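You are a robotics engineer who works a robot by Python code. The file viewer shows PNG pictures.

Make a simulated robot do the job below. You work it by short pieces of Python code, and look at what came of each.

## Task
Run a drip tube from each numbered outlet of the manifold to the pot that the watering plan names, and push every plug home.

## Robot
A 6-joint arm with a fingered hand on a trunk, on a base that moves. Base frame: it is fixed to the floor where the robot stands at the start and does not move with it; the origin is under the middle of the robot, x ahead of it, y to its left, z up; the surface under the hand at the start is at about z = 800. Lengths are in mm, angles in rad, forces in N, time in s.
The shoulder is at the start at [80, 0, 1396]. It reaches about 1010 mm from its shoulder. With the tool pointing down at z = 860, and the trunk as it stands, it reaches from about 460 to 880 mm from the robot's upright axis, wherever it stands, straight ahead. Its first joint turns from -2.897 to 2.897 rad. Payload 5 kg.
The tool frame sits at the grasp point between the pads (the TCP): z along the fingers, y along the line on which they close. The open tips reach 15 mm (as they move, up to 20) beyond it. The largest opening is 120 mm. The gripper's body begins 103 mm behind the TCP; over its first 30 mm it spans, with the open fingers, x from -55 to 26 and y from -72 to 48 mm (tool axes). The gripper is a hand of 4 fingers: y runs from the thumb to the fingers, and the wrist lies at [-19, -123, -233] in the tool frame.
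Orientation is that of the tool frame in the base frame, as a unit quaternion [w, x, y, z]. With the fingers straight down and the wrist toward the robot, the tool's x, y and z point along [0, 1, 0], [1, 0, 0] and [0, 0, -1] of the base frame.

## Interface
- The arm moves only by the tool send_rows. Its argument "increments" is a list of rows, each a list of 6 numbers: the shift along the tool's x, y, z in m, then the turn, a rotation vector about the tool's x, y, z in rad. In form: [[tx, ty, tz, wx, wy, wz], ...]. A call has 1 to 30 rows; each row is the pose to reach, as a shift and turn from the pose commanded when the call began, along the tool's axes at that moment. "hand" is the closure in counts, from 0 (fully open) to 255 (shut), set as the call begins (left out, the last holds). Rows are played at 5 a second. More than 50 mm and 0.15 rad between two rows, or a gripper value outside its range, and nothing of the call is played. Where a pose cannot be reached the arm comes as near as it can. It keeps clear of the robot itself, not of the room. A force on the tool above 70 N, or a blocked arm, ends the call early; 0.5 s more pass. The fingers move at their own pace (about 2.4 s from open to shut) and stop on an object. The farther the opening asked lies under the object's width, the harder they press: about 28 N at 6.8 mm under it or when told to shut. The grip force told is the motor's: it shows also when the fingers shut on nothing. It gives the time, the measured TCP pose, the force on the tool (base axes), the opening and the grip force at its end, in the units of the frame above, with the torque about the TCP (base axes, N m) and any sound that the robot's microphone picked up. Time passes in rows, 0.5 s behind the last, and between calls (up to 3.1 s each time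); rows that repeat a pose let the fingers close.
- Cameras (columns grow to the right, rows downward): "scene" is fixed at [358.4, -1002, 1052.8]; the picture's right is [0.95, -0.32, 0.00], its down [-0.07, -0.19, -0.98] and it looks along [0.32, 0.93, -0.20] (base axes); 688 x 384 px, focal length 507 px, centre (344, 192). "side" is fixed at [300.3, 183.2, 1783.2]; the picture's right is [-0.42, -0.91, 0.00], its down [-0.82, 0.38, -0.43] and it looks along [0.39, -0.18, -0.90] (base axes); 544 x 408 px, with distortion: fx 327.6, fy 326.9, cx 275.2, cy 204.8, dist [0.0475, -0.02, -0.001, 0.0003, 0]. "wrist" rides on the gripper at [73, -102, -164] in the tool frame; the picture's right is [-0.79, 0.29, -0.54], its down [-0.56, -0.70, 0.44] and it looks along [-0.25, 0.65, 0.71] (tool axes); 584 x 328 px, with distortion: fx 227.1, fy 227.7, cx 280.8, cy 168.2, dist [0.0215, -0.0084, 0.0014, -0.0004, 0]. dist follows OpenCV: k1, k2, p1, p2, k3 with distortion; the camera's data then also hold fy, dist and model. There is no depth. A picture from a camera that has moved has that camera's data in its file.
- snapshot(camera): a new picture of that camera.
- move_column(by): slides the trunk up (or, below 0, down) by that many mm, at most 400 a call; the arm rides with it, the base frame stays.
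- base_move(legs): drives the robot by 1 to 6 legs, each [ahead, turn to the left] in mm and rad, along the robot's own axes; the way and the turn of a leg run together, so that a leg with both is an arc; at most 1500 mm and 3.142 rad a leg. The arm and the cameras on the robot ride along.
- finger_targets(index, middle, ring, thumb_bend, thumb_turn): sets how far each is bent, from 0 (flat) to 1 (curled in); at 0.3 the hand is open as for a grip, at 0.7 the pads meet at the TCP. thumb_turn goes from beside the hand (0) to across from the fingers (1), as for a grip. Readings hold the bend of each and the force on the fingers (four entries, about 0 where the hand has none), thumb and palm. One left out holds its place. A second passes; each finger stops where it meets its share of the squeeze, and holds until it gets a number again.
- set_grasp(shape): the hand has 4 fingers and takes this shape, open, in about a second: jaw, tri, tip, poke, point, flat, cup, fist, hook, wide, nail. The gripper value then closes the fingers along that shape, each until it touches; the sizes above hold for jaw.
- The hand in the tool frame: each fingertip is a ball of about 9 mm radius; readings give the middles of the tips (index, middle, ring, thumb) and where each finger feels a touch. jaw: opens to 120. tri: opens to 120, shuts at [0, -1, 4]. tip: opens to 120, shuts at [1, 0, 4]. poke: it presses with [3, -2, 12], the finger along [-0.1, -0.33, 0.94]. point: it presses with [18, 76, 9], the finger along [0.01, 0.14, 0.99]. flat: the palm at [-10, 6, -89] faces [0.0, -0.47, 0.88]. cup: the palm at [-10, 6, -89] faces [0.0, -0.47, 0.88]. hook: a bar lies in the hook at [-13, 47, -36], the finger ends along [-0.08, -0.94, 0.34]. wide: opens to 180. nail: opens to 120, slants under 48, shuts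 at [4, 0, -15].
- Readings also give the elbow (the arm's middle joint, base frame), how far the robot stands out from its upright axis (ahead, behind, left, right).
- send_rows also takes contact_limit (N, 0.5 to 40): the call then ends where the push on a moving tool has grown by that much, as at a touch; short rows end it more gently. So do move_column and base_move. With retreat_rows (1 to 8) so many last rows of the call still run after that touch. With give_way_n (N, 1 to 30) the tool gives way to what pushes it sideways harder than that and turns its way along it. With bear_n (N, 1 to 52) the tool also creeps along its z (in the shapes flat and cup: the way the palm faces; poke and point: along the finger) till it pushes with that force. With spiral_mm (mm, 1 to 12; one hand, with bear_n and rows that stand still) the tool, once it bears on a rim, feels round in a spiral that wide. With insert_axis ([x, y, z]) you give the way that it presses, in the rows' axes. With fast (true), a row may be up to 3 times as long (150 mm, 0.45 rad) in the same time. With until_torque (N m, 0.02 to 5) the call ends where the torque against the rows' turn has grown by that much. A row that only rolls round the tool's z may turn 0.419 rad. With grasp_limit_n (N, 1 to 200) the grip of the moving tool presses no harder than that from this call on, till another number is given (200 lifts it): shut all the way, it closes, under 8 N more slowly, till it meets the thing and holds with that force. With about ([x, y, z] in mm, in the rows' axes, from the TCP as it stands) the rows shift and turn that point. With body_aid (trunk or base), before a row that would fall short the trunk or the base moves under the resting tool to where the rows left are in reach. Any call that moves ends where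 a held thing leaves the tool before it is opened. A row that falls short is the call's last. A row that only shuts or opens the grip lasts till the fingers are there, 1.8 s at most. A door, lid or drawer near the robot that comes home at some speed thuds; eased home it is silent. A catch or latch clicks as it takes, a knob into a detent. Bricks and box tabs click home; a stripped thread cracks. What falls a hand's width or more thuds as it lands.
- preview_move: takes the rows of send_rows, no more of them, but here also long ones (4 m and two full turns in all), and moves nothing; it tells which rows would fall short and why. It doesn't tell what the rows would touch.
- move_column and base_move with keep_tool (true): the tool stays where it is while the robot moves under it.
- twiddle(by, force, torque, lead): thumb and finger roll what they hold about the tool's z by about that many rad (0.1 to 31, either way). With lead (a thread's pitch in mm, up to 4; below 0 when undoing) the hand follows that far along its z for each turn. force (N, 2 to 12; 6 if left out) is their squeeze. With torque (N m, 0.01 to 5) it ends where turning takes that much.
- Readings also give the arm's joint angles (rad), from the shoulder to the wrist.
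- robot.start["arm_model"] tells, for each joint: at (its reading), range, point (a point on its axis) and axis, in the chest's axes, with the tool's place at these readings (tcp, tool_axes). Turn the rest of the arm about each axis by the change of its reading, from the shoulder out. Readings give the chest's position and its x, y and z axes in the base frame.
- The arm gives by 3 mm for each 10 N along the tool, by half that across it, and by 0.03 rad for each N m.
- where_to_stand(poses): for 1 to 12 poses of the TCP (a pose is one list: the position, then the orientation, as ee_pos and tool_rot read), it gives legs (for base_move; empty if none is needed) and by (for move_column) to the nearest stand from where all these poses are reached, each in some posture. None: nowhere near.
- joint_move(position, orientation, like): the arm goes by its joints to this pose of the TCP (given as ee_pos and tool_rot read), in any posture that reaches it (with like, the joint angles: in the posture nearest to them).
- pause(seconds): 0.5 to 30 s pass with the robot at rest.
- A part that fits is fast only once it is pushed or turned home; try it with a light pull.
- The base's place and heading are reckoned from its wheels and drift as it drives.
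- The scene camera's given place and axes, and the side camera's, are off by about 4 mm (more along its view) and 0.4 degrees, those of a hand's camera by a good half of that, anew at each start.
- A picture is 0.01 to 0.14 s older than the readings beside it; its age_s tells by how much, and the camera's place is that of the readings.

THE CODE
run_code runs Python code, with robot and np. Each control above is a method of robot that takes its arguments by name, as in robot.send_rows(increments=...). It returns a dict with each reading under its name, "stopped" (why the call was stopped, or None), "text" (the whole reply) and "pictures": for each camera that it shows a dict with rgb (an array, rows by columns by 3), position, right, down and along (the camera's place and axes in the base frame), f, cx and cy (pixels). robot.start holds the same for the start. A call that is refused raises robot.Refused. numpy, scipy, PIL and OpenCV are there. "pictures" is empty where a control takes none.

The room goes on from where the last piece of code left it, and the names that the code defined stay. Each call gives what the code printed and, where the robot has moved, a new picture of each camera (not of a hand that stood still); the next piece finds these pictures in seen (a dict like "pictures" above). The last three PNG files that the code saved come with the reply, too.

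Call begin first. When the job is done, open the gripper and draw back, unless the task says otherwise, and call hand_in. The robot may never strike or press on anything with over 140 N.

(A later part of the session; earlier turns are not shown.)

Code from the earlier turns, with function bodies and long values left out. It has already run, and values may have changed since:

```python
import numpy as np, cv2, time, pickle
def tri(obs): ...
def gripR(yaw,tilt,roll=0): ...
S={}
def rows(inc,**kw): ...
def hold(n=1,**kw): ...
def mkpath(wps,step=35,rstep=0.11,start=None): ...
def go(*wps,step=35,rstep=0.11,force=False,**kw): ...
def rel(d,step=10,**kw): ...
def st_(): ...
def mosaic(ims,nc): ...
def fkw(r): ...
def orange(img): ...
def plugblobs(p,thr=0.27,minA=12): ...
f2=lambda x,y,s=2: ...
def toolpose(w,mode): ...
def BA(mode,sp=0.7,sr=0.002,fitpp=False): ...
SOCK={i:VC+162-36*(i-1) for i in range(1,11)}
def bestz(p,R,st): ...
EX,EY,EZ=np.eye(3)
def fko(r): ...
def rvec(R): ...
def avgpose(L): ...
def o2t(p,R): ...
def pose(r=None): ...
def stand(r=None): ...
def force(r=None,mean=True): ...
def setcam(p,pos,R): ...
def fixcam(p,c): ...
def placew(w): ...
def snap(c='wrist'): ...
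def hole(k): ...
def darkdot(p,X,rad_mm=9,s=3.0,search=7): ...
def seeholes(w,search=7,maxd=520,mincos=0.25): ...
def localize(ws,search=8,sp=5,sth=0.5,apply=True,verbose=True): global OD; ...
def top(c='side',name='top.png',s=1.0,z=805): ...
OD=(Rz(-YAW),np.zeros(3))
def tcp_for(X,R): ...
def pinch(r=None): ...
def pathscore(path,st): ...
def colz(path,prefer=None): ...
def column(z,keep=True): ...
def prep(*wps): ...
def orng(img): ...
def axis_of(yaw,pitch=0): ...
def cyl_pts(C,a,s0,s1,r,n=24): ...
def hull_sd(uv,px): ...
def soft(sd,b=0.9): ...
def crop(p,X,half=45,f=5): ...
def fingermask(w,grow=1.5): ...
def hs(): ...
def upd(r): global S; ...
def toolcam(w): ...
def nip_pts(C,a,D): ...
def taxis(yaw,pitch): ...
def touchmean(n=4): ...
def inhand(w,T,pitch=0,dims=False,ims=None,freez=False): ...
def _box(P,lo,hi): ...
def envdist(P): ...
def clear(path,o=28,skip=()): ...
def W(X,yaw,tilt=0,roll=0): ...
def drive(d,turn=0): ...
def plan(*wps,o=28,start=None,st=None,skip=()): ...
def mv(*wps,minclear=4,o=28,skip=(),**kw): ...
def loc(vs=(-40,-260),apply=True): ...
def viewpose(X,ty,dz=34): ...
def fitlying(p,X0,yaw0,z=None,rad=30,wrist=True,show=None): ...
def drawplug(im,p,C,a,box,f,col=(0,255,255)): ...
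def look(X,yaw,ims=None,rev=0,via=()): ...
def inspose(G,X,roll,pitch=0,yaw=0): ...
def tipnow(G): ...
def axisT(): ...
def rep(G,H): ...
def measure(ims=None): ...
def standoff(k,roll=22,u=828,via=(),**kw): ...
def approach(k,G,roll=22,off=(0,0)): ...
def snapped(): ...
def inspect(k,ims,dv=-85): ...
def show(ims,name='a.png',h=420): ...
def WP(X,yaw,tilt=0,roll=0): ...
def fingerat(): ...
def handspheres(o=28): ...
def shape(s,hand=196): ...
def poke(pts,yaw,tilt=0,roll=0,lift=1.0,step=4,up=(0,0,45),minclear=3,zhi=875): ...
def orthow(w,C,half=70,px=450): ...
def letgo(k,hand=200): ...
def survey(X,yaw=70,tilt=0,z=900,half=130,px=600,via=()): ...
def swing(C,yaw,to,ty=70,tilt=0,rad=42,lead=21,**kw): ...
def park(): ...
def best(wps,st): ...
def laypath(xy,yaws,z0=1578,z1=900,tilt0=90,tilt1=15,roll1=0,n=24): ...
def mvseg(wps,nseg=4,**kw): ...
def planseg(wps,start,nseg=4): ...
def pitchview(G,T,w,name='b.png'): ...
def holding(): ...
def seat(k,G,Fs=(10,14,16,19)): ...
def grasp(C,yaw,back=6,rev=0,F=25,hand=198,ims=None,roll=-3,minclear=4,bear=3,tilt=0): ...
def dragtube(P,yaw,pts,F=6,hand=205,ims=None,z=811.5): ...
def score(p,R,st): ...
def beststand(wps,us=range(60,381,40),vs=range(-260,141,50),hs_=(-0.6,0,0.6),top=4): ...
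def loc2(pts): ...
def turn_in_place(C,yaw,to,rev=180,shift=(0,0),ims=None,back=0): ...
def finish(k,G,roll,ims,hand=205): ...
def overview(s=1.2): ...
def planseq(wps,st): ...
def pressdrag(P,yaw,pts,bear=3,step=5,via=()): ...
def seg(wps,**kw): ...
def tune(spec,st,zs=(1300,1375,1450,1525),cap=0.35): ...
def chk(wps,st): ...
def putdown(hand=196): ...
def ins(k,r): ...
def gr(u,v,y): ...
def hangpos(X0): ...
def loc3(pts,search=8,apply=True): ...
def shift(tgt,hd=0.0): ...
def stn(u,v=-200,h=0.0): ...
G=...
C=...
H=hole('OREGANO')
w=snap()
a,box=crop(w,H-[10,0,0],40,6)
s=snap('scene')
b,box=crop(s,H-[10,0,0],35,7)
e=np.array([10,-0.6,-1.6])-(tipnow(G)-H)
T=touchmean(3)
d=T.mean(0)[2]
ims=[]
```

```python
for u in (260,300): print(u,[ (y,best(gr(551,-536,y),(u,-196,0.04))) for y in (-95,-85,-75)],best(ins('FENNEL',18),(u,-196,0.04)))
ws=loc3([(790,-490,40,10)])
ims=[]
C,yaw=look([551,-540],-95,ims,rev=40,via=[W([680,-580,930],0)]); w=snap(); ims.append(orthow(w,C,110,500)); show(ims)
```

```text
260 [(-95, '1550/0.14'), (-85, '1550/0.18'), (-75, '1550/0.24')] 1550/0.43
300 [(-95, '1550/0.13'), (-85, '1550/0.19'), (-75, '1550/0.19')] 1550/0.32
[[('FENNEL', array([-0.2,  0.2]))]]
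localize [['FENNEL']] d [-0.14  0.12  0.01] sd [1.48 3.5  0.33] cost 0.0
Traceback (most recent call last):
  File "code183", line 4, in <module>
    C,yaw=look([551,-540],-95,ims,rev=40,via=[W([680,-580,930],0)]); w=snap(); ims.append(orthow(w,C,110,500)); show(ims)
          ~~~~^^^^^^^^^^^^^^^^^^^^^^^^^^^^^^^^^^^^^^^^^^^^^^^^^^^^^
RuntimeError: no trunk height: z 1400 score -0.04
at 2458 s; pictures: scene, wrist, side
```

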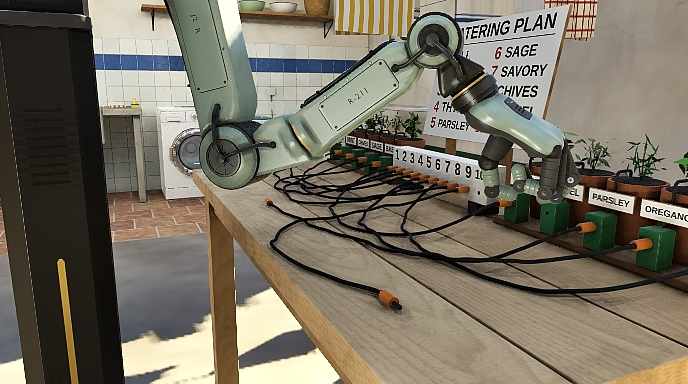

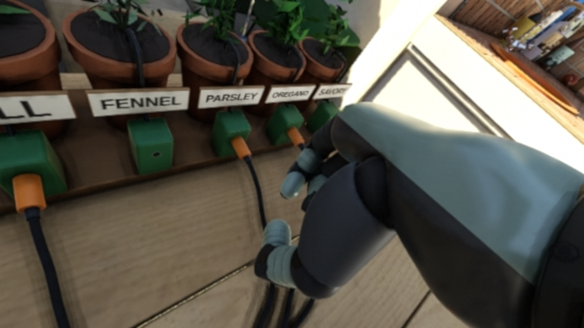

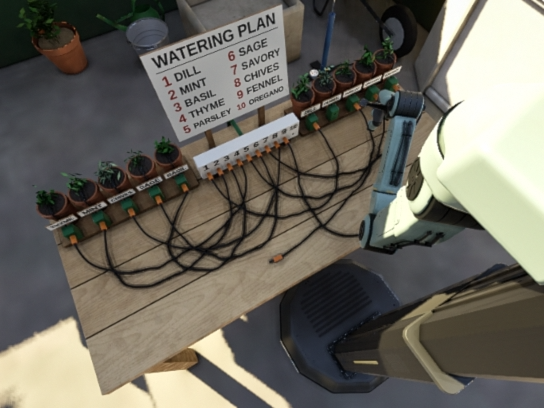

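```python
mv(W([750,-560,920],5)); drive(-45); column(1550)
for rv_ in (10,25,40,55):
    wp=viewpose([551,-540],-95+rv_); print(rv_,best([wp,(wp[0]+[0,0,40],wp[1])],stand()),round(score(*wp,stand()),2))
ws=loc3([(800,-480,30,5)]); print(np.array(stand()))
```

```text
stand [ 257.99 -196.65    0.04 1351.1 ] pinch [ 749.26 -558.7   918.67]
10 1550/0.02 0.12
25 1550/0.12 0.15
40 1550/0.03 0.05
55 1375/-0.03 -0.04
[[('FENNEL', array([ 0.5, -2. ]))]]
localize [['FENNEL']] d [ 1.11 -0.67 -0.03] sd [1.41 3.63 0.32] cost 0.0
[ 257.57 -196.58    0.04 1548.3 ]
at 2467 s; pictures: scene, wrist, side
```

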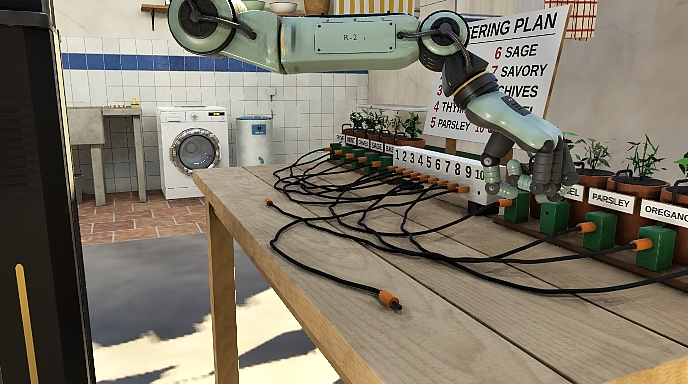

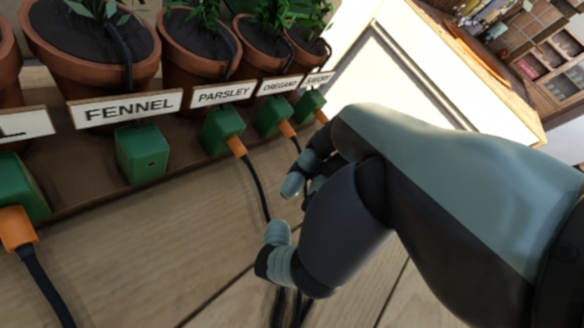

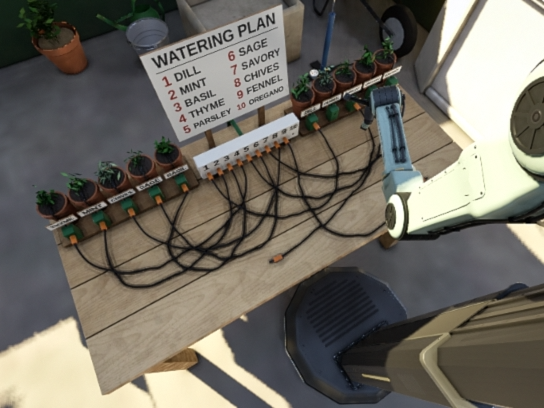

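```python
src='''
def trihole(k,views):
    ob=[]
    for X,y,t in views:
        wp=W(X,y,t,0)
        if score(*wp,stand())<0.05 or clear(mkpath([wp]))[0]<8: print('skip',X,y,t); continue
        go(wp); hold(2); w=snap(); r=darkdot(w,hole(k),search=7)
        if r and r[1]>0.05:
            d=w['position']-hole(k); ob.append((w,r[0])); print('view dir',(d/np.linalg.norm(d)).round(2),'dist %.0f'%np.linalg.norm(d),'off',(r[2]-hole(k))[1:].round(1))
    X,e=tri(ob); print('hole off',X-hole(k),e); return X-hole(k)
'''
open('lib23.py','w').write(src); exec(src)
v=SOCK['FENNEL']
off=trihole('FENNEL',[([800,v-55,900],30,5),([800,v-70,880],50,0),([790,v-130,880],55,0),([790,v-10,880],45,0),([770,v-100,875],25,0),([810,v-60,875],20,0)])
```

```text
view dir [-0.44  0.26  0.86] dist 236 off [-0.1  2.1]
view dir [-0.59  0.2   0.78] dist 227 off [-0.6  0.2]
view dir [-0.65 -0.08  0.75] dist 235 off [-1.   0.7]
view dir [-0.53  0.45  0.72] dist 248 off [-0.9  0.5]
view dir [-0.55  0.1   0.83] dist 206 off [-0.2  0.9]
view dir [-0.32  0.29  0.9 ] dist 191 off [-0.6  1.9]
hole off [ 0.46 -0.78  0.19] [0.61, 0.46, 0.26, 0.4, 1.17, 0.65]
at 2476 s; pictures: scene, wrist, side
```

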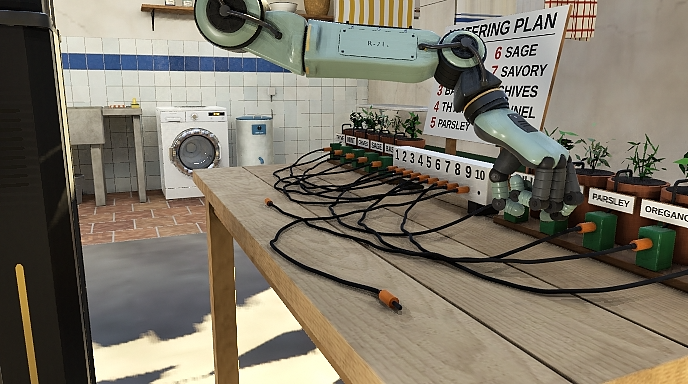

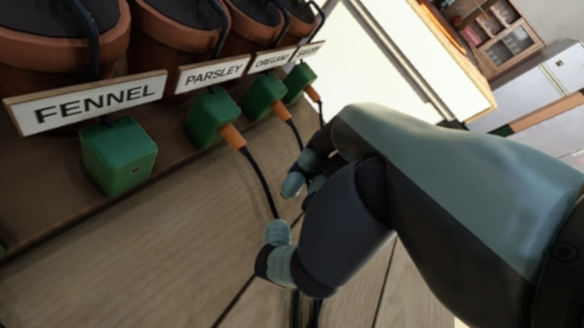

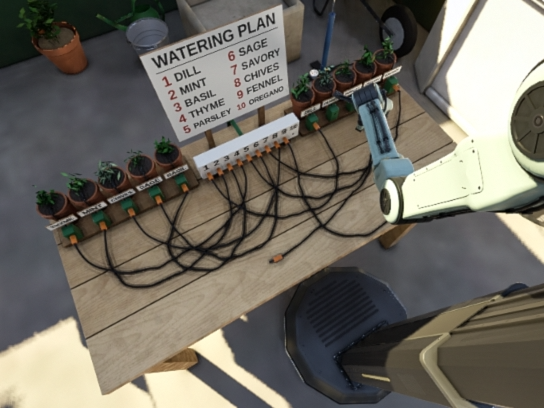

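```python
OD=(OD[0],OD[1]-np.r_[off[:2],0])
ims=[]
via=[W([740,-540,900],-10),W([620,-560,890],-45)]
wp=viewpose([551,-540],-95+25)
print(pathscore(mkpath(via+[(wp[0]+[0,0,20],wp[1]),wp]),stand()))
go(*via,(wp[0]+[0,0,20],wp[1]),wp,hand=196,grasp_limit_n=200); hold(2); w=snap()
C,yaw,e=fitlying(w,[551,-540],-95,show=ims); print(C,yaw,e); ims.append(orthow(w,C,110,500)); show(ims)
```

```text
0.13415254473437224
[ 544.73 -539.08  807.5 ] -91.3763313766746 0.11707425392806811
at 2480 s; pictures: scene, wrist, side, a.png
```

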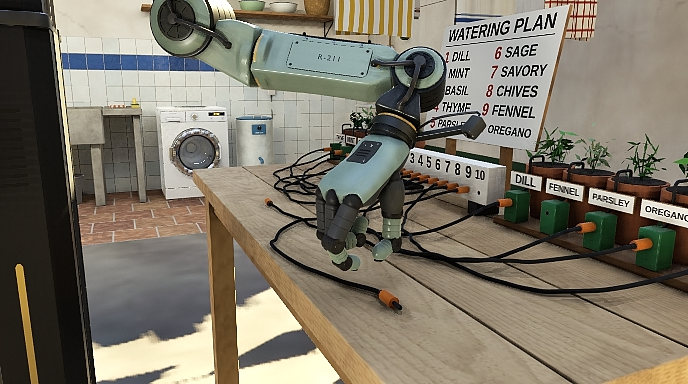

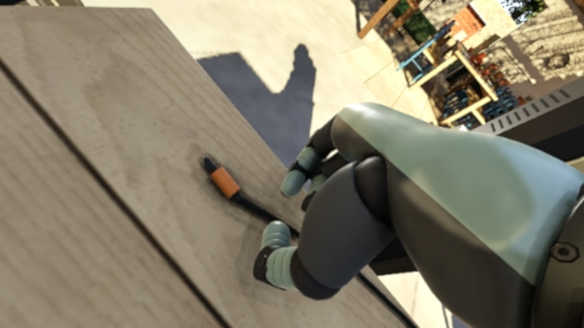

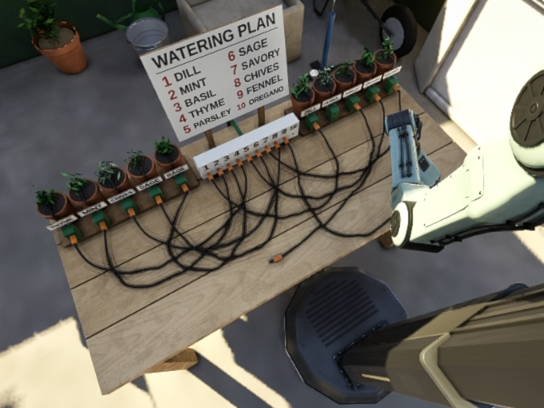

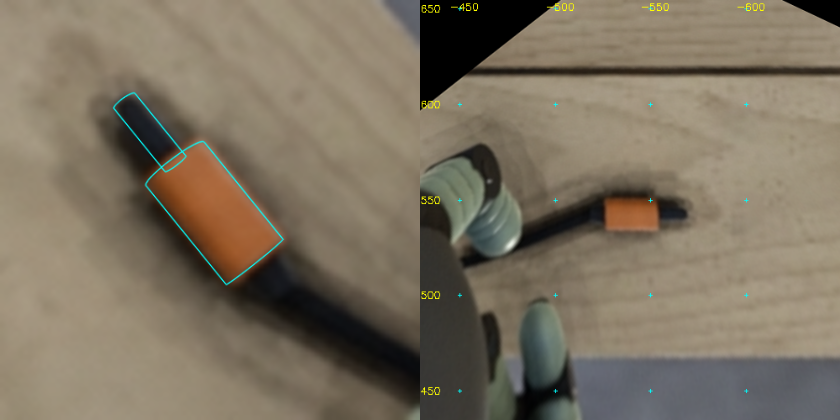

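```python
wps=[W([610,-560,900],-62,5),W([720,-540,1010],-30,15),W([800,-470,960],-5,12,6),W([828,-432,885],0,4,14)]
print(pathscore(mkpath(wps,start=W([545,-534,808],-84)),stand()),clear(mkpath(wps),o=14))
ims=[]
d=grasp(C,yaw,back=5,rev=6,roll=-0.5,bear=3.5,ims=ims); print('depth',d)
if d<-13.8:
    seg(wps,step=18); standoff('FENNEL',18,u=835); G=measure(ims)
    print([(r,clear([inspose(G,hole('FENNEL')+[16.5,0,0],r)],o=10)[:3]) for r in (15,18,22)])
show(ims)
```

```text
0.22592736322050982 (51.8, 'plugPARSLEY', 'sphere8', 'at 18/18')
   >> stopped in row 10: the force on the tool changed by as much as was asked 
down at [ 545.63 -532.04  809.32] off [0.77 2.04 1.82] touch [[8.0, 17.3, -6.4], None, None, None]
shut 809.0 [[5.7, 8.2, -12.1], None, None, [2.9, -8.3, -14.5]]
held: touch [  5.1    4.73 -13.2    3.33  -8.03 -15.5 ] open 6.2 grip 24.6 tips [6.5, 10.6, -14.9] [1.8, -14.4, -17.8]
depth -14.349999999999998
t 2493.6 [ 610.8  -560.08  899.33] F [-0.76  0.47 -0.6 ] depth -14.2 col 1547.8999999999992
t 2495.9 [ 720.49 -539.39 1010.86] F [-0.12 -0.19 -0.6 ] depth -14.1 col 1549.299999999999
t 2497.7 [ 797.89 -471.94  957.73] F [-0.72 -0.14 -1.  ] depth -13.9 col 1549.299999999999
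t 2499.1 [ 827.89 -431.63  885.22] F [-0.49  0.15 -0.1 ] depth -13.9 col 1549.299999999999
touch [  5.01  -1.62 -13.81] fit [ 4.7  -1.13  5.17] tip [ 38.58   1.91 -12.61] rms 0.79
[(15, (4.8, 'blockPARSLEY', 'sphere8')), (18, (4.1, 'blockPARSLEY', 'sphere8')), (22, (2.3, 'blockPARSLEY', 'sphere9'))]
at 2502 s; pictures: scene, wrist, side, a.png
```

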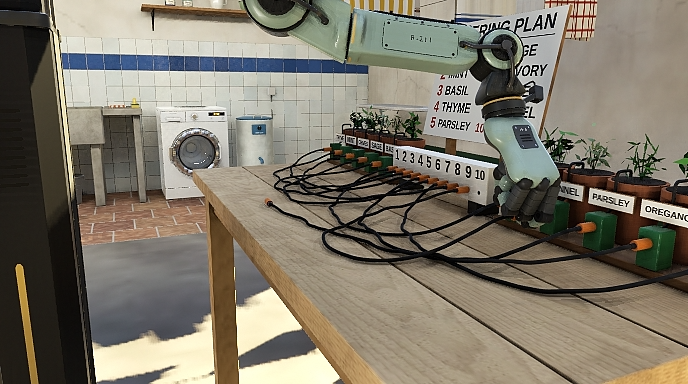

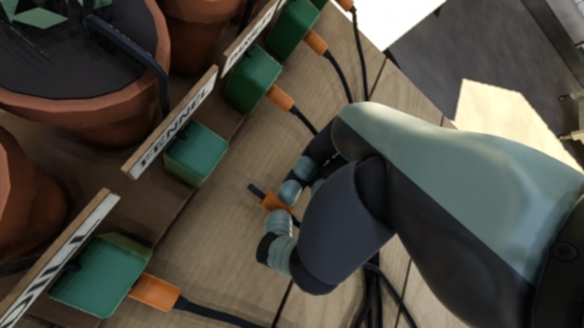

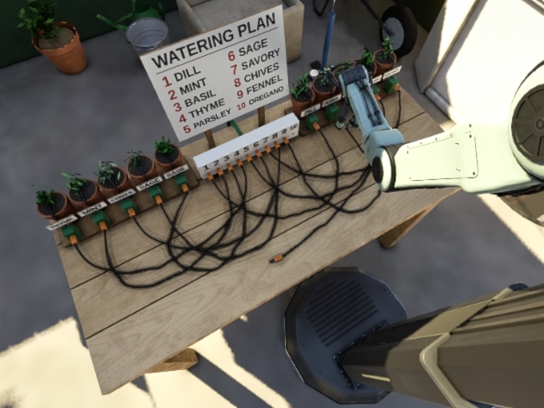

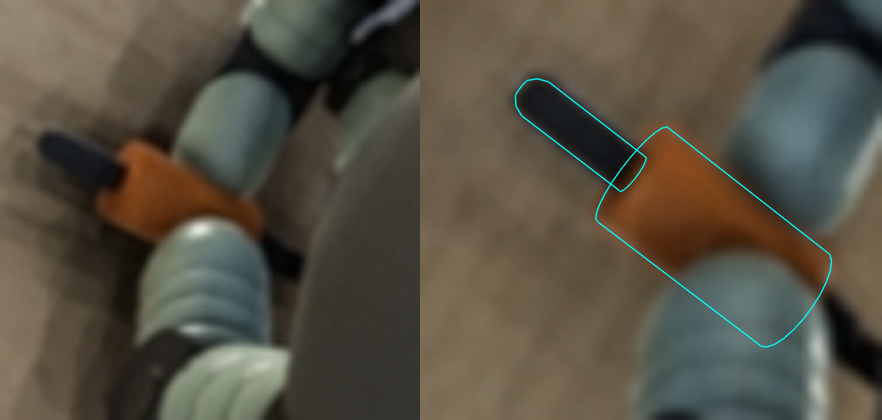

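```python
ims=[]; ok=finish('FENNEL',G,17,ims)
if ims: show(ims)
```

```text
clear at home (3.8, 'blockPARSLEY', 'sphere8', 'at 1/1')
   >> stopped in row 9: the force on the tool changed by as much as was asked 
aim [-5.09 -0.4  -0.2 ] contact [ 1.22 -1.06 -0.75]
t 2509.5 tip [ 2.95 -1.73 -1.18] F [-4.08 -0.57 -0.06] Tq [ 0.05 -0.03  0.01] touch [[3.4, 5.0, -12.8], None, None, [2.9, -8.5, -14.3]]
   >> stopped in row 5: it sank and bears again, or is held from two sides ['the tool went since the first touch: [8.6, 0.1, 1.9]']
t 2526.9 tip [11.47 -4.39  0.91] F [-4.94  0.1   0.88] Tq [-0.05 -0.1  -0.07] touch [[5.0, 3.7, -11.7], None, None, [3.0, -8.1, -12.1]]
t 2528.0 tip [12.09 -3.97  0.44] F [-8.02  0.23  2.56] Tq [-0.05 -0.14 -0.08] touch [[5.3, 3.8, -12.4], None, None, [2.5, -7.9, -12.3]]
t 2529.2 tip [11.43 -4.4   0.06] F [-12.23  -0.12   3.38] Tq [-0.02 -0.2  -0.09] touch [[6.2, 5.0, -12.9], None, None, [3.0, -7.9, -12.3]]
t 2530.4 tip [11.57 -4.41 -0.2 ] F [-15.27   0.14   3.98] Tq [ 0.   -0.2  -0.13] touch [[6.4, 4.4, -13.4], None, None, [3.5, -7.7, -12.1]]
t 2531.7 tip [15.9  -4.35 -1.37] F [-16.25  -0.35   4.14] Tq [-0.   -0.23 -0.19] touch [[5.6, 3.6, -11.0], None, None, [-1.4, -7.7, -12.1]]
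NOT seated
at 2532 s; pictures: scene, wrist, side
```

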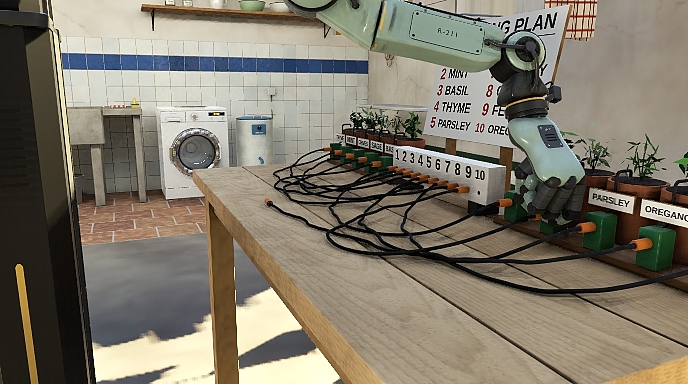

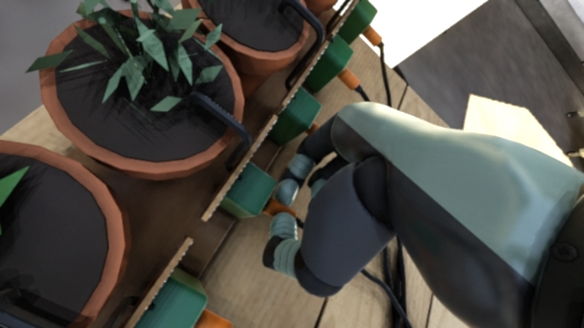

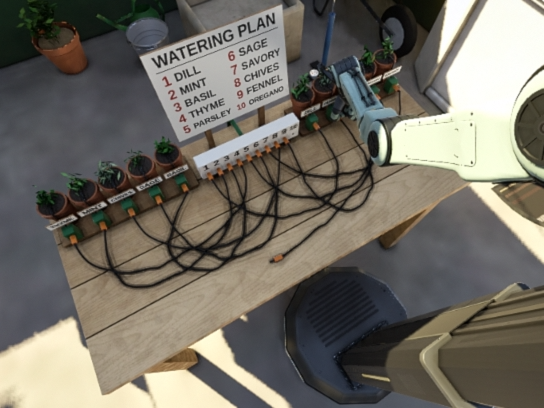

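```python
H=hole('FENNEL')
hold(5,bear_n=3,insert_axis=axisT()); hold(4,bear_n=1.5,insert_axis=axisT()); rep(G,H); print(S['extra'])
hold(2,hand=255,grasp_limit_n=6); hold(4,hand=212); rep(G,H); print(S['opening'])
w=snap(); a,box=crop(w,H-[10,0,0],40,6); drawplug(a,w,H-[17.5,0,0],EX,box,6)
s=snap('scene'); b,box=crop(s,H-[10,0,0],35,7); drawplug(b,s,H-[17.5,0,0],EX,box,7)
show([a,b],h=520)
G0=dict(a=np.array([1.,0,0]),tip=np.array([37.5,-1.5,-13.3])); print(tipnow(G0)-H, pose()[1].T@EX)
```

```text
t 2533.9 tip [14.03 -4.47 -0.06] F [-1.77  0.6   0.97] Tq [ 0.03 -0.07 -0.04] touch [[4.4, 4.4, -11.4], None, None, [-0.9, -7.8, -10.5]]
[]
t 2536.5 tip [14.61 -3.93 -0.26] F [-0.52  0.26  0.39] Tq [0.   0.02 0.03] touch None
21.5
[13.36 -0.95  1.41] [ 1.    0.05 -0.  ]
at 2537 s; pictures: scene, wrist, side, a.png
```

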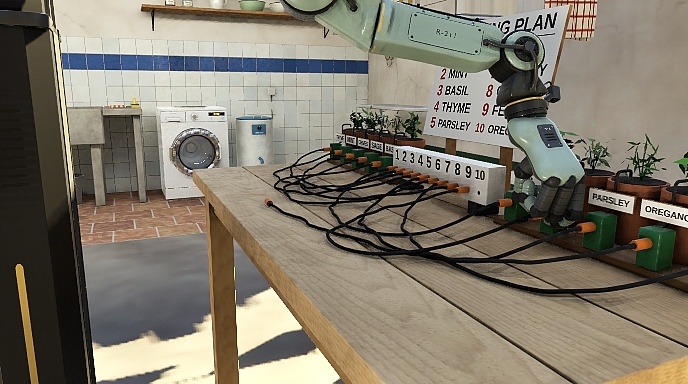

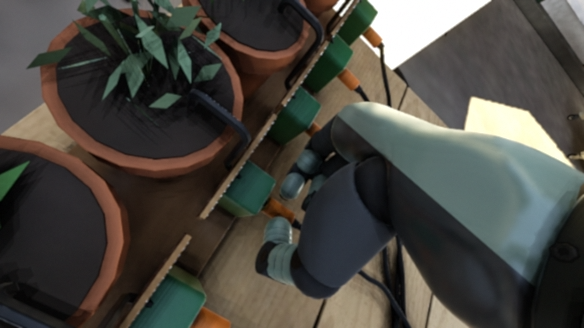

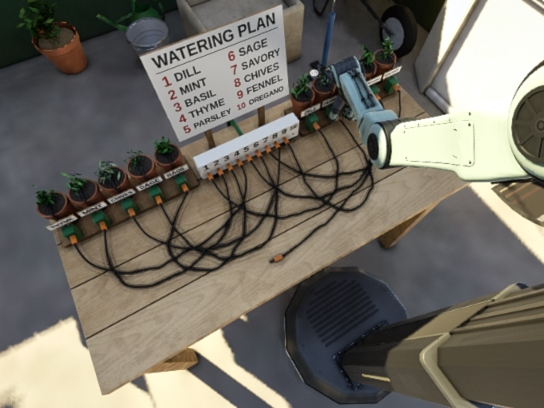

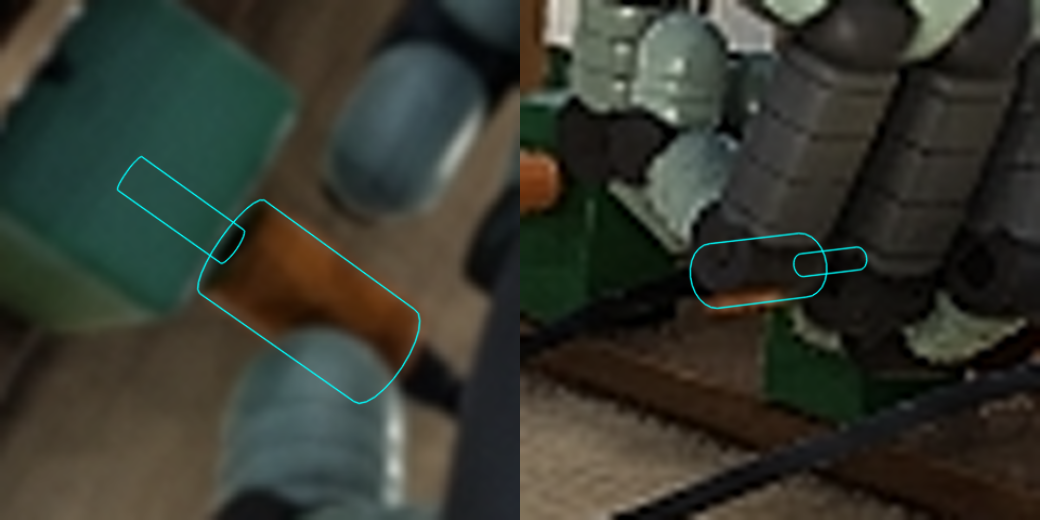

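```python
go(inspose(G0,H+[10,-0.5,-1.3],17),step=2,rstep=0.02); hold(2); rep(G0,H)
e=np.array([10,-0.8,-1.5])-(tipnow(G0)-H)
if np.linalg.norm(e)>0.9: rel(e,step=2); hold(2); rep(G0,H)
hold(7,hand=255,grasp_limit_n=5); rep(G0,H)
hold(3,hand=255,grasp_limit_n=12); hold(3,hand=255,grasp_limit_n=25); rep(G0,H)
T=touchmean(3); d=T.mean(0)[2]; print('depth',d,S['opening'])
ims=[]
if d<-13:
    ok=seat('FENNEL',G0); print('SEATED' if ok else 'NOT seated')
    if ok:
        letgo('FENNEL',hand=205); inspect('FENNEL',ims); show(ims)
```

```text
t 2537.8 tip [11.43  0.34 -0.53] F [-0.06 -0.17 -0.04] Tq [-0.04  0.    0.01] touch None
t 2538.9 tip [ 9.8  -0.44 -2.37] F [-0.42 -0.23  0.07] Tq [-0.   -0.01  0.01] touch None
t 2541.3 tip [ 9.76 -0.59 -2.58] F [-0.02 -0.07  0.12] Tq [ 0.02  0.01 -0.03] touch [[4.4, 4.4, -14.4], None, None, [3.2, -9.8, -15.1]]
t 2542.8 tip [ 9.85 -0.5  -2.65] F [-0.51 -0.35  0.23] Tq [ 0.02 -0.    0.  ] touch [[5.5, 4.1, -14.8], None, None, [2.6, -8.9, -16.1]]
depth -15.866666666666667 6.0
t 2544.9 tip [10.29 -2.14 -4.09] F [-7.66  0.33  1.68] Tq [ 0.01 -0.14 -0.06] touch [[4.5, 4.5, -15.3], None, None, [1.7, -9.0, -16.2]]
t 2546.1 tip [11.45 -2.23 -3.56] F [-13.05  -0.23   3.09] Tq [ 0.02 -0.21 -0.1 ] touch [[5.4, 3.8, -14.7], None, None, [2.3, -9.2, -15.9]]
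t 2547.3 tip [10.85 -2.21 -3.83] F [-15.14   0.34   3.32] Tq [-0.02 -0.24 -0.11] touch [[4.7, 3.8, -14.7], None, None, [2.1, -8.4, -15.9]]
t 2548.5 tip [13.76 -1.93 -3.1 ] F [-16.98  -0.14   2.98] Tq [-0.02 -0.29 -0.15] touch [[5.3, 4.1, -14.4], None, None, [0.0, -9.1, -16.5]]
NOT seated
at 2549 s; pictures: scene, wrist, side
```

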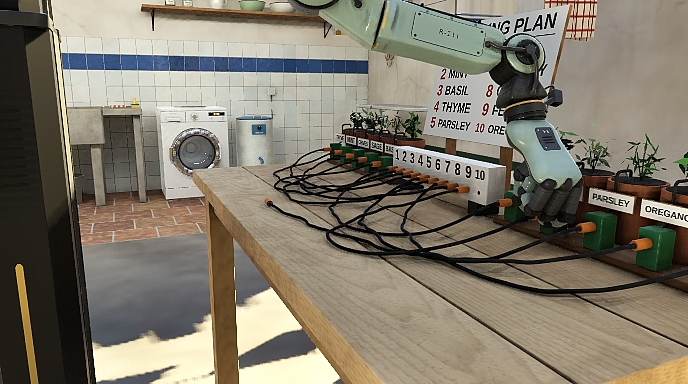

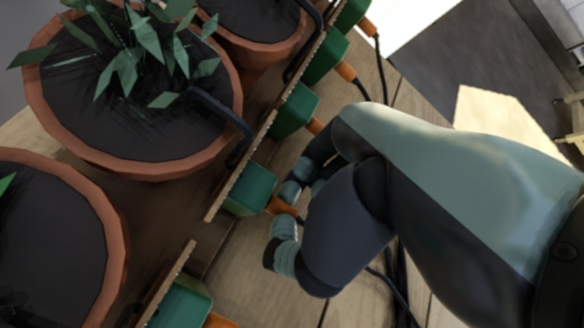

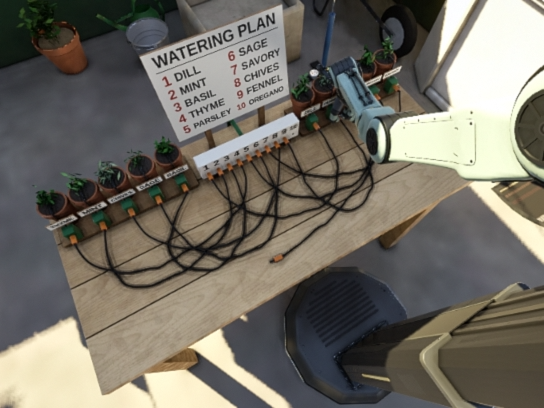

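```python
src='''
def regrip(k,G0,roll,depth=10,dz=-1.0,F=28):
    H=hole(k)
    hold(5,bear_n=3,insert_axis=axisT()); hold(4,bear_n=1.5,insert_axis=axisT())
    hold(2,hand=255,grasp_limit_n=6); hold(4,hand=212)
    w=snap(); a,box=crop(w,H-[10,0,0],40,6); drawplug(a,w,H-[17.5,0,0],EX,box,6)
    e=np.array([depth,-0.8,dz])-(tipnow(G0)-H); rel(e,step=2); hold(2); rep(G0,H)
    hold(7,hand=255,grasp_limit_n=5); hold(3,hand=255,grasp_limit_n=12); hold(3,hand=255,grasp_limit_n=F); rep(G0,H)
    return a
def seat2(k,G,Fs=(8,12,12,15,15,18,20),gain=0.3):
    H=hole(k); d=np.zeros(3)
    for F in Fs:
        if not holding(): print('PLUG LOST'); return False
        p,R=pose(); inc=np.r_[R.T@d/1000,0,0,0]
        rows([inc]*4,bear_n=F,insert_axis=axisT()); rep(G,H)
        if snapped(): return True
        f=force(); d=np.clip(np.array([0,f[1],f[2]])*gain,-1,1)
        if (tipnow(G)-H)[0]>19: break
    return False
'''
open('lib24.py','w').write(src); exec(src)
ims=[regrip('FENNEL',G0,17,depth=10,dz=-1.2)]
T=touchmean(2); d=T.mean(0)[2]; print('depth',d,S['opening'],S['grip_force'])
if d<-13:
    ok=seat2('FENNEL',G0); print('SEATED' if ok else 'NOT seated')
    if ok:
        letgo('FENNEL',hand=205); inspect('FENNEL',ims)
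    else: hold(5,bear_n=3,insert_axis=axisT())
show(ims)
```

```text
t 2554.5 tip [10.49 -1.   -1.05] F [0.11 0.09 0.02] Tq [0.01 0.01 0.01] touch None
t 2558.3 tip [ 9.83 -1.83 -1.33] F [-0.73 -0.63  0.07] Tq [ 0.02  0.04 -0.05] touch [[4.5, 4.3, -13.9], None, None, [2.9, -9.0, -14.8]]
depth -14.450000000000001 5.3 27.9
t 2559.9 tip [11.56 -2.03 -2.54] F [-5.85 -0.86  1.5 ] Tq [ 0.04 -0.1  -0.1 ] touch [[4.8, 4.2, -14.5], None, None, [1.8, -10.2, -15.0]]
t 2560.9 tip [12.09 -2.33 -2.49] F [-11.35  -0.45   2.02] Tq [ 0.02 -0.12 -0.13] touch [[4.6, 4.1, -13.9], None, None, [1.7, -9.5, -15.1]]
t 2561.9 tip [12.44 -2.29 -2.01] F [-11.31  -0.33   0.96] Tq [-0.01 -0.15 -0.08] touch [[5.4, 4.2, -14.0], None, None, [2.1, -9.4, -14.8]]
t 2563.0 tip [11.95 -1.74 -1.73] F [-14.25  -0.82   1.6 ] Tq [ 0.02 -0.19 -0.13] touch [[4.8, 4.7, -14.5], None, None, [1.9, -9.3, -15.1]]
t 2564.0 tip [12.2  -1.68 -1.35] F [-15.45  -0.66   1.02] Tq [ 0.05 -0.23 -0.1 ] touch [[5.2, 4.3, -14.2], None, None, [2.3, -9.1, -15.0]]
t 2565.4 tip [12.26 -2.13 -1.83] F [-16.93  -0.04   1.81] Tq [-0.03 -0.22 -0.06] touch [[4.9, 4.1, -14.2], None, None, [2.9, -8.5, -14.8]]
t 2566.4 tip [14.34 -2.01 -1.88] F [-17.84  -1.42   1.95] Tq [-0.01 -0.23 -0.17] touch [[5.4, 4.3, -14.6], None, None, [-0.8, -9.2, -14.7]]
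NOT seated
at 2568 s; pictures: scene, wrist, side, a.png
```

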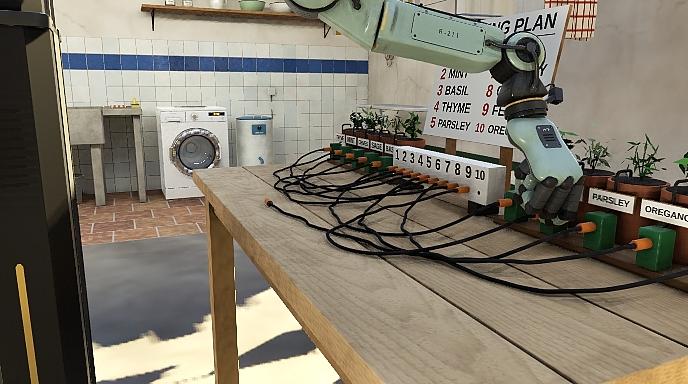

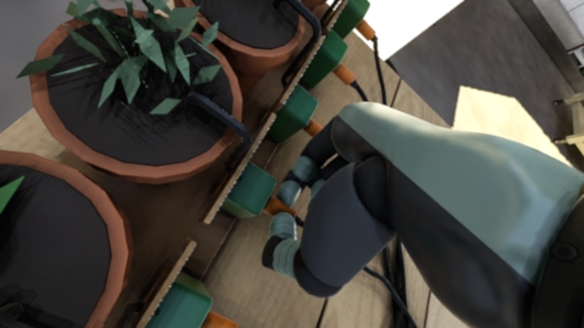

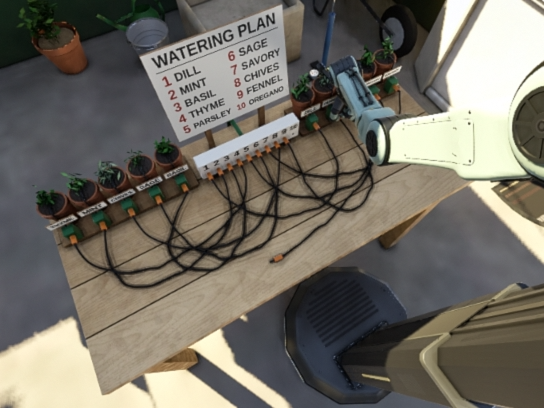

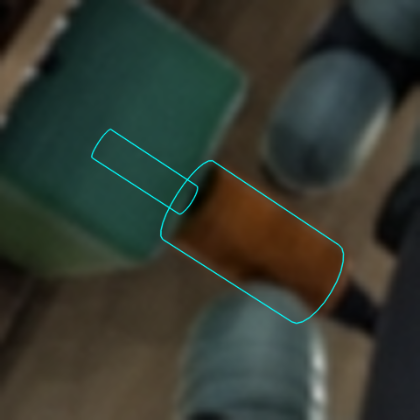

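```python
hold(4,bear_n=1.5,insert_axis=axisT())
hold(2,hand=255,grasp_limit_n=6); hold(4,hand=212)
e=np.array([-5.5,-0.5,-2.4])-(tipnow(G0)-H); rel(e,step=3); hold(2); rep(G0,H)
e=np.array([-5.5,-0.5,-2.4])-(tipnow(G0)-H)
if np.linalg.norm(e)>0.9: rel(e*0.8,step=2); hold(2); rep(G0,H)
w=snap(); a,box=crop(w,H-[25,0,0],40,6); drawplug(a,w,H-[17.5,0,0],EX,box,6)
hold(8,hand=255,grasp_limit_n=5); hold(3,hand=255,grasp_limit_n=12); rep(G0,H); print(S['opening'],S['fingertips'][0],S['fingertips'][3])
w=snap(); b,box=crop(w,H-[25,0,0],40,6); drawplug(b,w,H-[17.5,0,0],EX,box,6)
show([a,b],h=520)
```

```text
t 2573.4 tip [-4.29 -0.05 -2.23] F [0.3  0.28 0.11] Tq [ 0.03 -0.01 -0.03] touch None
t 2574.4 tip [-5.32  0.06 -3.78] F [0.39 0.02 0.05] Tq [-0.02  0.01 -0.03] touch None
t 2578.1 tip [-5.86 -0.63 -3.64] F [-0.91 -0.36  0.11] Tq [ 0.01 -0.02  0.02] touch [[6.4, 0.4, -14.6], None, None, [4.6, -6.2, -15.5]]
0.3 [6.0, 7.1, -14.1] [3.4, -13.6, -16.0]
at 2578 s; pictures: scene, wrist, side, a.png
```

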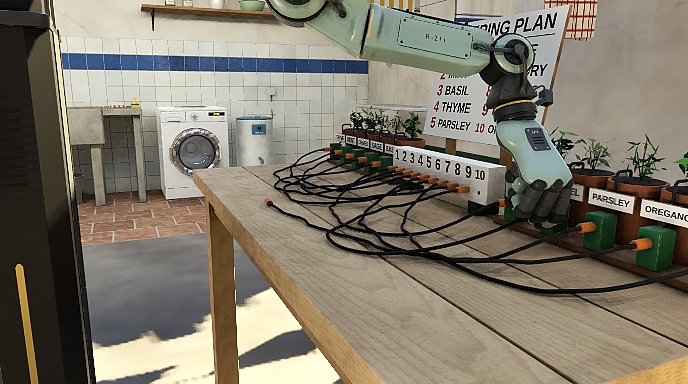

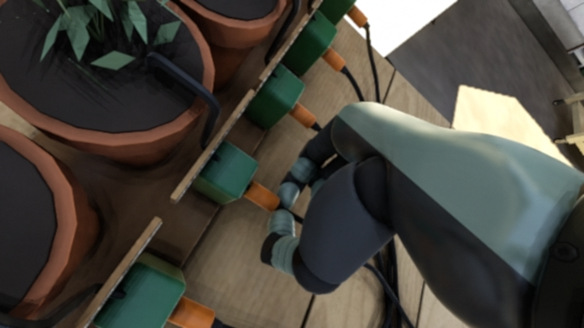

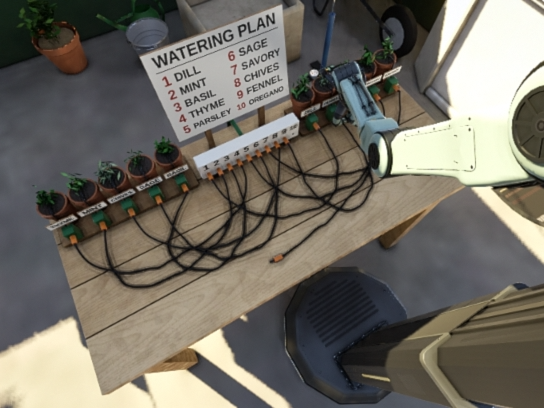

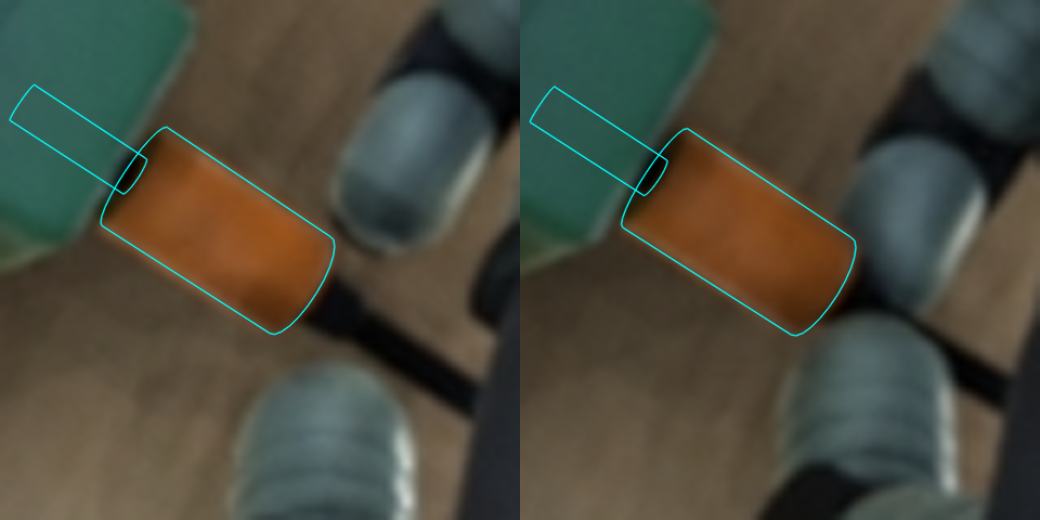

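```python
hold(3,hand=255,grasp_limit_n=20)
def push3(k,G,Fs,lim,gain=0.25):
    H=hole(k); d=np.zeros(3)
    for F in Fs:
        p,R=pose(); inc=np.r_[R.T@d/1000,0,0,0]
        rows([inc]*4,bear_n=F,insert_axis=axisT()); rep(G,H)
        if snapped(): return True
        f=force(); d=np.clip(np.array([0,f[1],f[2]])*gain,-1,1)
        if (tipnow(G)-H)[0]>lim or S['opening']>4: break
    return False
ok=push3('FENNEL',G0,(7,11,15,18,21,24,27),6); print('SEATED' if ok else 'NOT seated',S['opening'])
hold(6,bear_n=2,insert_axis=axisT()); rep(G0,H)
w=snap(); b,box=crop(w,H-[20,0,0],40,6); drawplug(b,w,H-[12.5,0,0],EX,box,6); show([b],h=520)
```

```text
t 2579.8 tip [-6.55 -0.55 -3.95] F [-5.27 -0.59 -0.03] Tq [ 0.05 -0.07 -0.07] touch [[7.6, 2.2, -15.4], None, None, [5.4, -5.2, -16.1]]
t 2581.0 tip [-5.4  -0.8  -5.02] F [-9.89 -1.27  0.12] Tq [ 0.02 -0.09 -0.1 ] touch [[8.2, 1.7, -14.1], None, None, [3.7, -5.6, -15.4]]
t 2582.0 tip [-3.48 -1.03 -4.43] F [-13.47  -0.71   0.49] Tq [-0.02 -0.2  -0.16] touch [[9.1, 2.0, -15.8], None, None, [2.9, -5.5, -15.2]]
t 2582.9 tip [-3.17 -1.02 -4.55] F [-16.76  -1.05   0.6 ] Tq [ 0.02 -0.23 -0.18] touch [[8.9, 3.2, -14.9], None, None, [2.7, -5.5, -16.9]]
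t 2583.9 tip [-3.45 -1.92 -5.26] F [-20.68  -0.19   1.29] Tq [ 0.05 -0.29 -0.21] touch [[9.2, 3.6, -15.1], None, None, [3.2, -4.8, -16.2]]
t 2585.1 tip [-2.65 -2.12 -5.05] F [-23.09  -0.83   1.32] Tq [-0.01 -0.28 -0.26] touch [[9.8, 3.4, -15.3], None, None, [2.0, -5.2, -16.1]]
t 2586.1 tip [-2.5  -1.8  -4.85] F [-26.07  -0.77   1.31] Tq [ 0.03 -0.31 -0.25] touch [[10.1, 2.8, -15.0], None, None, [2.3, -4.8, -16.8]]
NOT seated 0.5
t 2587.5 tip [-3.58 -1.25 -3.17] F [-8.11 -0.8   0.02] Tq [ 0.02  0.05 -0.09] touch [[7.8, 1.6, -15.0], None, None, [4.1, -5.1, -15.8]]
at 2588 s; pictures: scene, wrist, side, a.png
```

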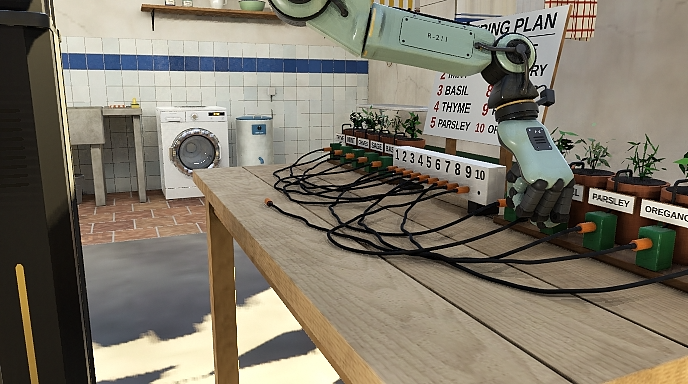

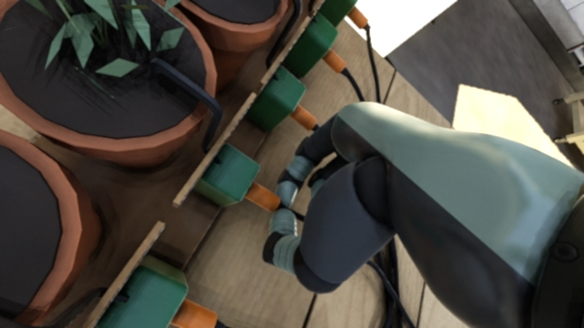

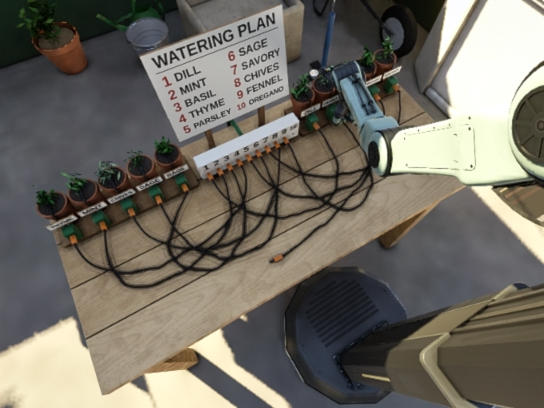

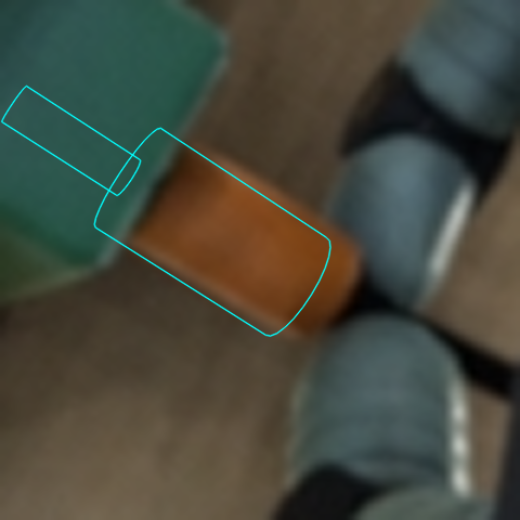

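```python
hold(4,bear_n=1.5,insert_axis=axisT()); hold(2,hand=255,grasp_limit_n=6); hold(4,hand=207,grasp_limit_n=200)
rel([-12,0,12],step=4); rel([-15,0,35],step=10)
ims=[]
for X,y,t in (([790,SOCK['FENNEL']-85,895],40,15),([800,SOCK['FENNEL']-60,870],70,25)):
    wp=W(X,y,t,0)
    print(score(*wp,stand()),clear(mkpath([wp])))
    if score(*wp,stand())<0.04 or clear(mkpath([wp]))[0]<6: continue
    go(wp,step=20); hold(2); w=snap(); a,box=crop(w,H-[15,0,0],30,8); drawplug(a,w,H-[18,0,0],EX,box,8); ims.append(a)
mv(W([760,-400,960],20,0)); hold(1)
s=snap('scene'); b,box=crop(s,H-[15,0,0],28,9); drawplug(b,s,H-[18,0,0],EX,box,9); ims.append(b)
H2=hole('PARSLEY'); b,box=crop(s,H2-[15,0,0],28,9); drawplug(b,s,H2-[12.5,0,0],EX,box,9); ims.append(b)
show(ims,h=420)
```

```text
0.19794492802166386 (43.5, 'plugPARSLEY', 'sphere7', 'at 2/7')
0.37392655466616753 (27.4, 'plugPARSLEY', 'sphere7', 'at 6/6')
at 2603 s; pictures: scene, wrist, side, a.png
```

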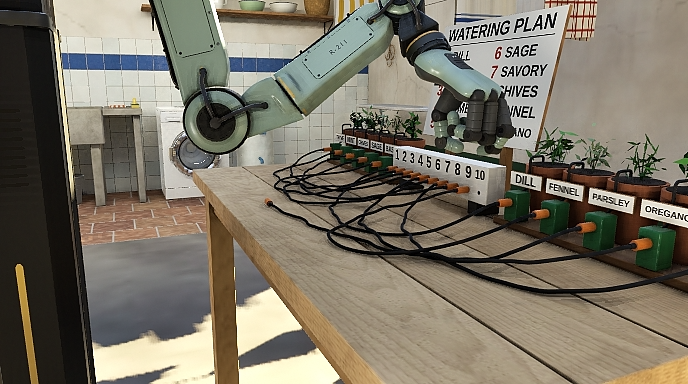

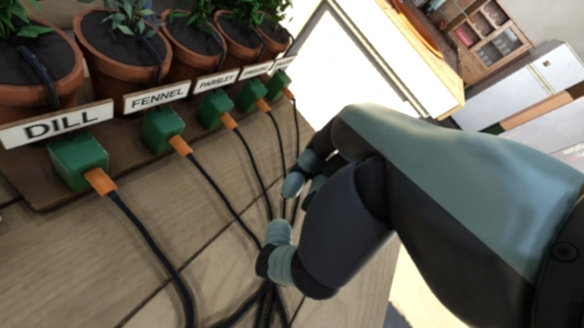

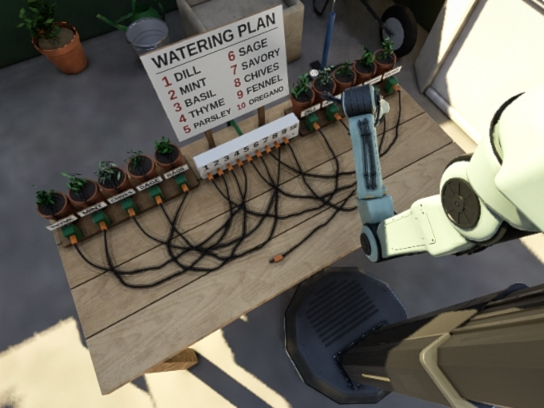

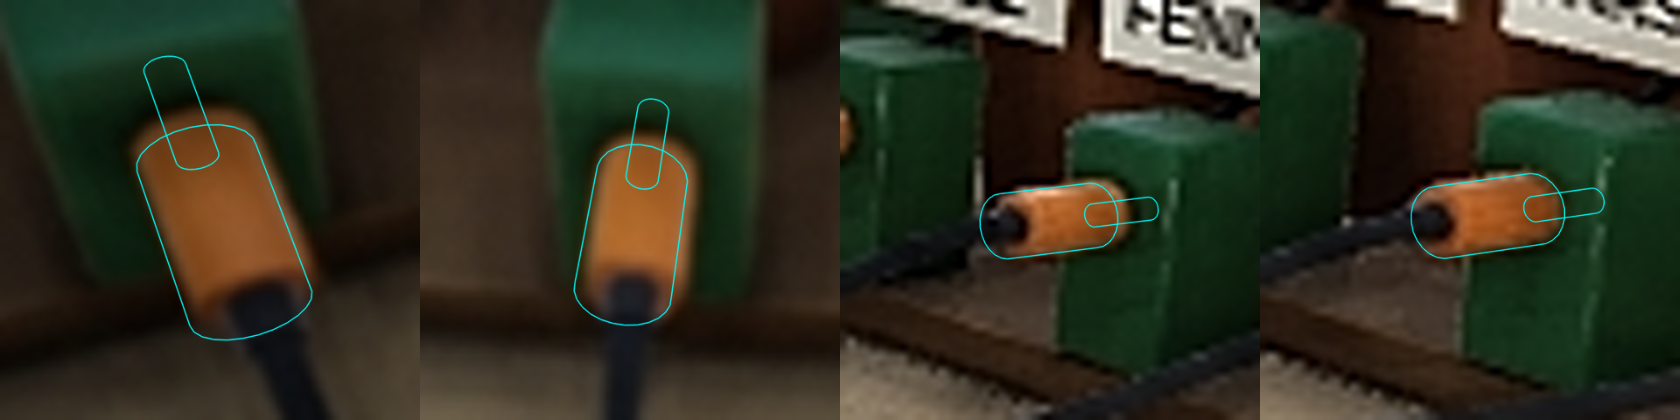

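```python
Pn=np.array([4.7,-3.2,-15.0])
def neckpose(X,yaw,roll,tilt=0):
    R=gripR(yaw,tilt,roll); return np.asarray(X,float)-R@Pn,R
def neck():
    p,R=pose(); return p+R@Pn
def line():
    "where the push acts, from the socket's axis (v,z)"
    F=force(); T=OD[0]@np.array(S['ft_torque']); p,R=pose(); a=neck()-p
    Tn=T-np.cross(a+[8,0,0],F); return np.array([-Tn[2]/F[0],Tn[1]/F[0]])*1000
def line():
    F=force(); T=OD[0]@np.array(S['ft_torque'])*1000; p,R=pose(); a=neck()-p+[8,0,0]
    Tn=T-np.cross(a,F); return np.array([-Tn[2]/F[0],Tn[1]/F[0]]).round(1)
X=H+[-39,0,-1.0]
print(clear([neckpose(X+[9,0,0],-11,17)],o=4),clear([neckpose(X,-11,17)],o=24),best([neckpose(X,-11,17)],stand()))
mv(neckpose(X+[-10,0,55],-11,17),hand=207,step=20); column(1475)
go(neckpose(X+[0,0,25],-11,17),step=10); hold(1); go(neckpose(X,-11,17),step=3,contact_limit=3); hold(2); print(neck()-H,force())
e=X-neck()
if np.linalg.norm(e)>0.9: rel(e*0.7,step=2); hold(2); print(neck()-H)
w=snap(); a,box=crop(w,H-[25,0,0],40,6); drawplug(a,w,H-[16.5,0,0],EX,box,6)
hold(9,hand=255,grasp_limit_n=5); hold(3,hand=255,grasp_limit_n=12); print(neck()-H,force(),S.get('touch'),S['opening'],S['fingertips'][0],S['fingertips'][3])
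w=snap(); b,box=crop(w,H-[25,0,0],40,6); drawplug(b,w,H-[16.5,0,0],EX,box,6)
show([a,b],h=520)
```

```text
(10.9, 'plantFENNEL', 'sphere21', 'at 1/1') (13.9, 'plugPARSLEY', 'sphere8', 'at 1/1') 1550/0.56
[-39.27  -0.04  -0.11] [-0.16 -0.12  0.14]
[-38.54  -1.46  -0.55]
[-39.76  -0.14  -1.13] [-1.09  0.95  0.31] [[7.0, 1.5, -15.0], None, None, [7.8, -6.3, -15.0]] 0.1 [6.3, 7.2, -14.9] [2.4, -12.7, -16.1]
at 2617 s; pictures: scene, wrist, side, a.png
```

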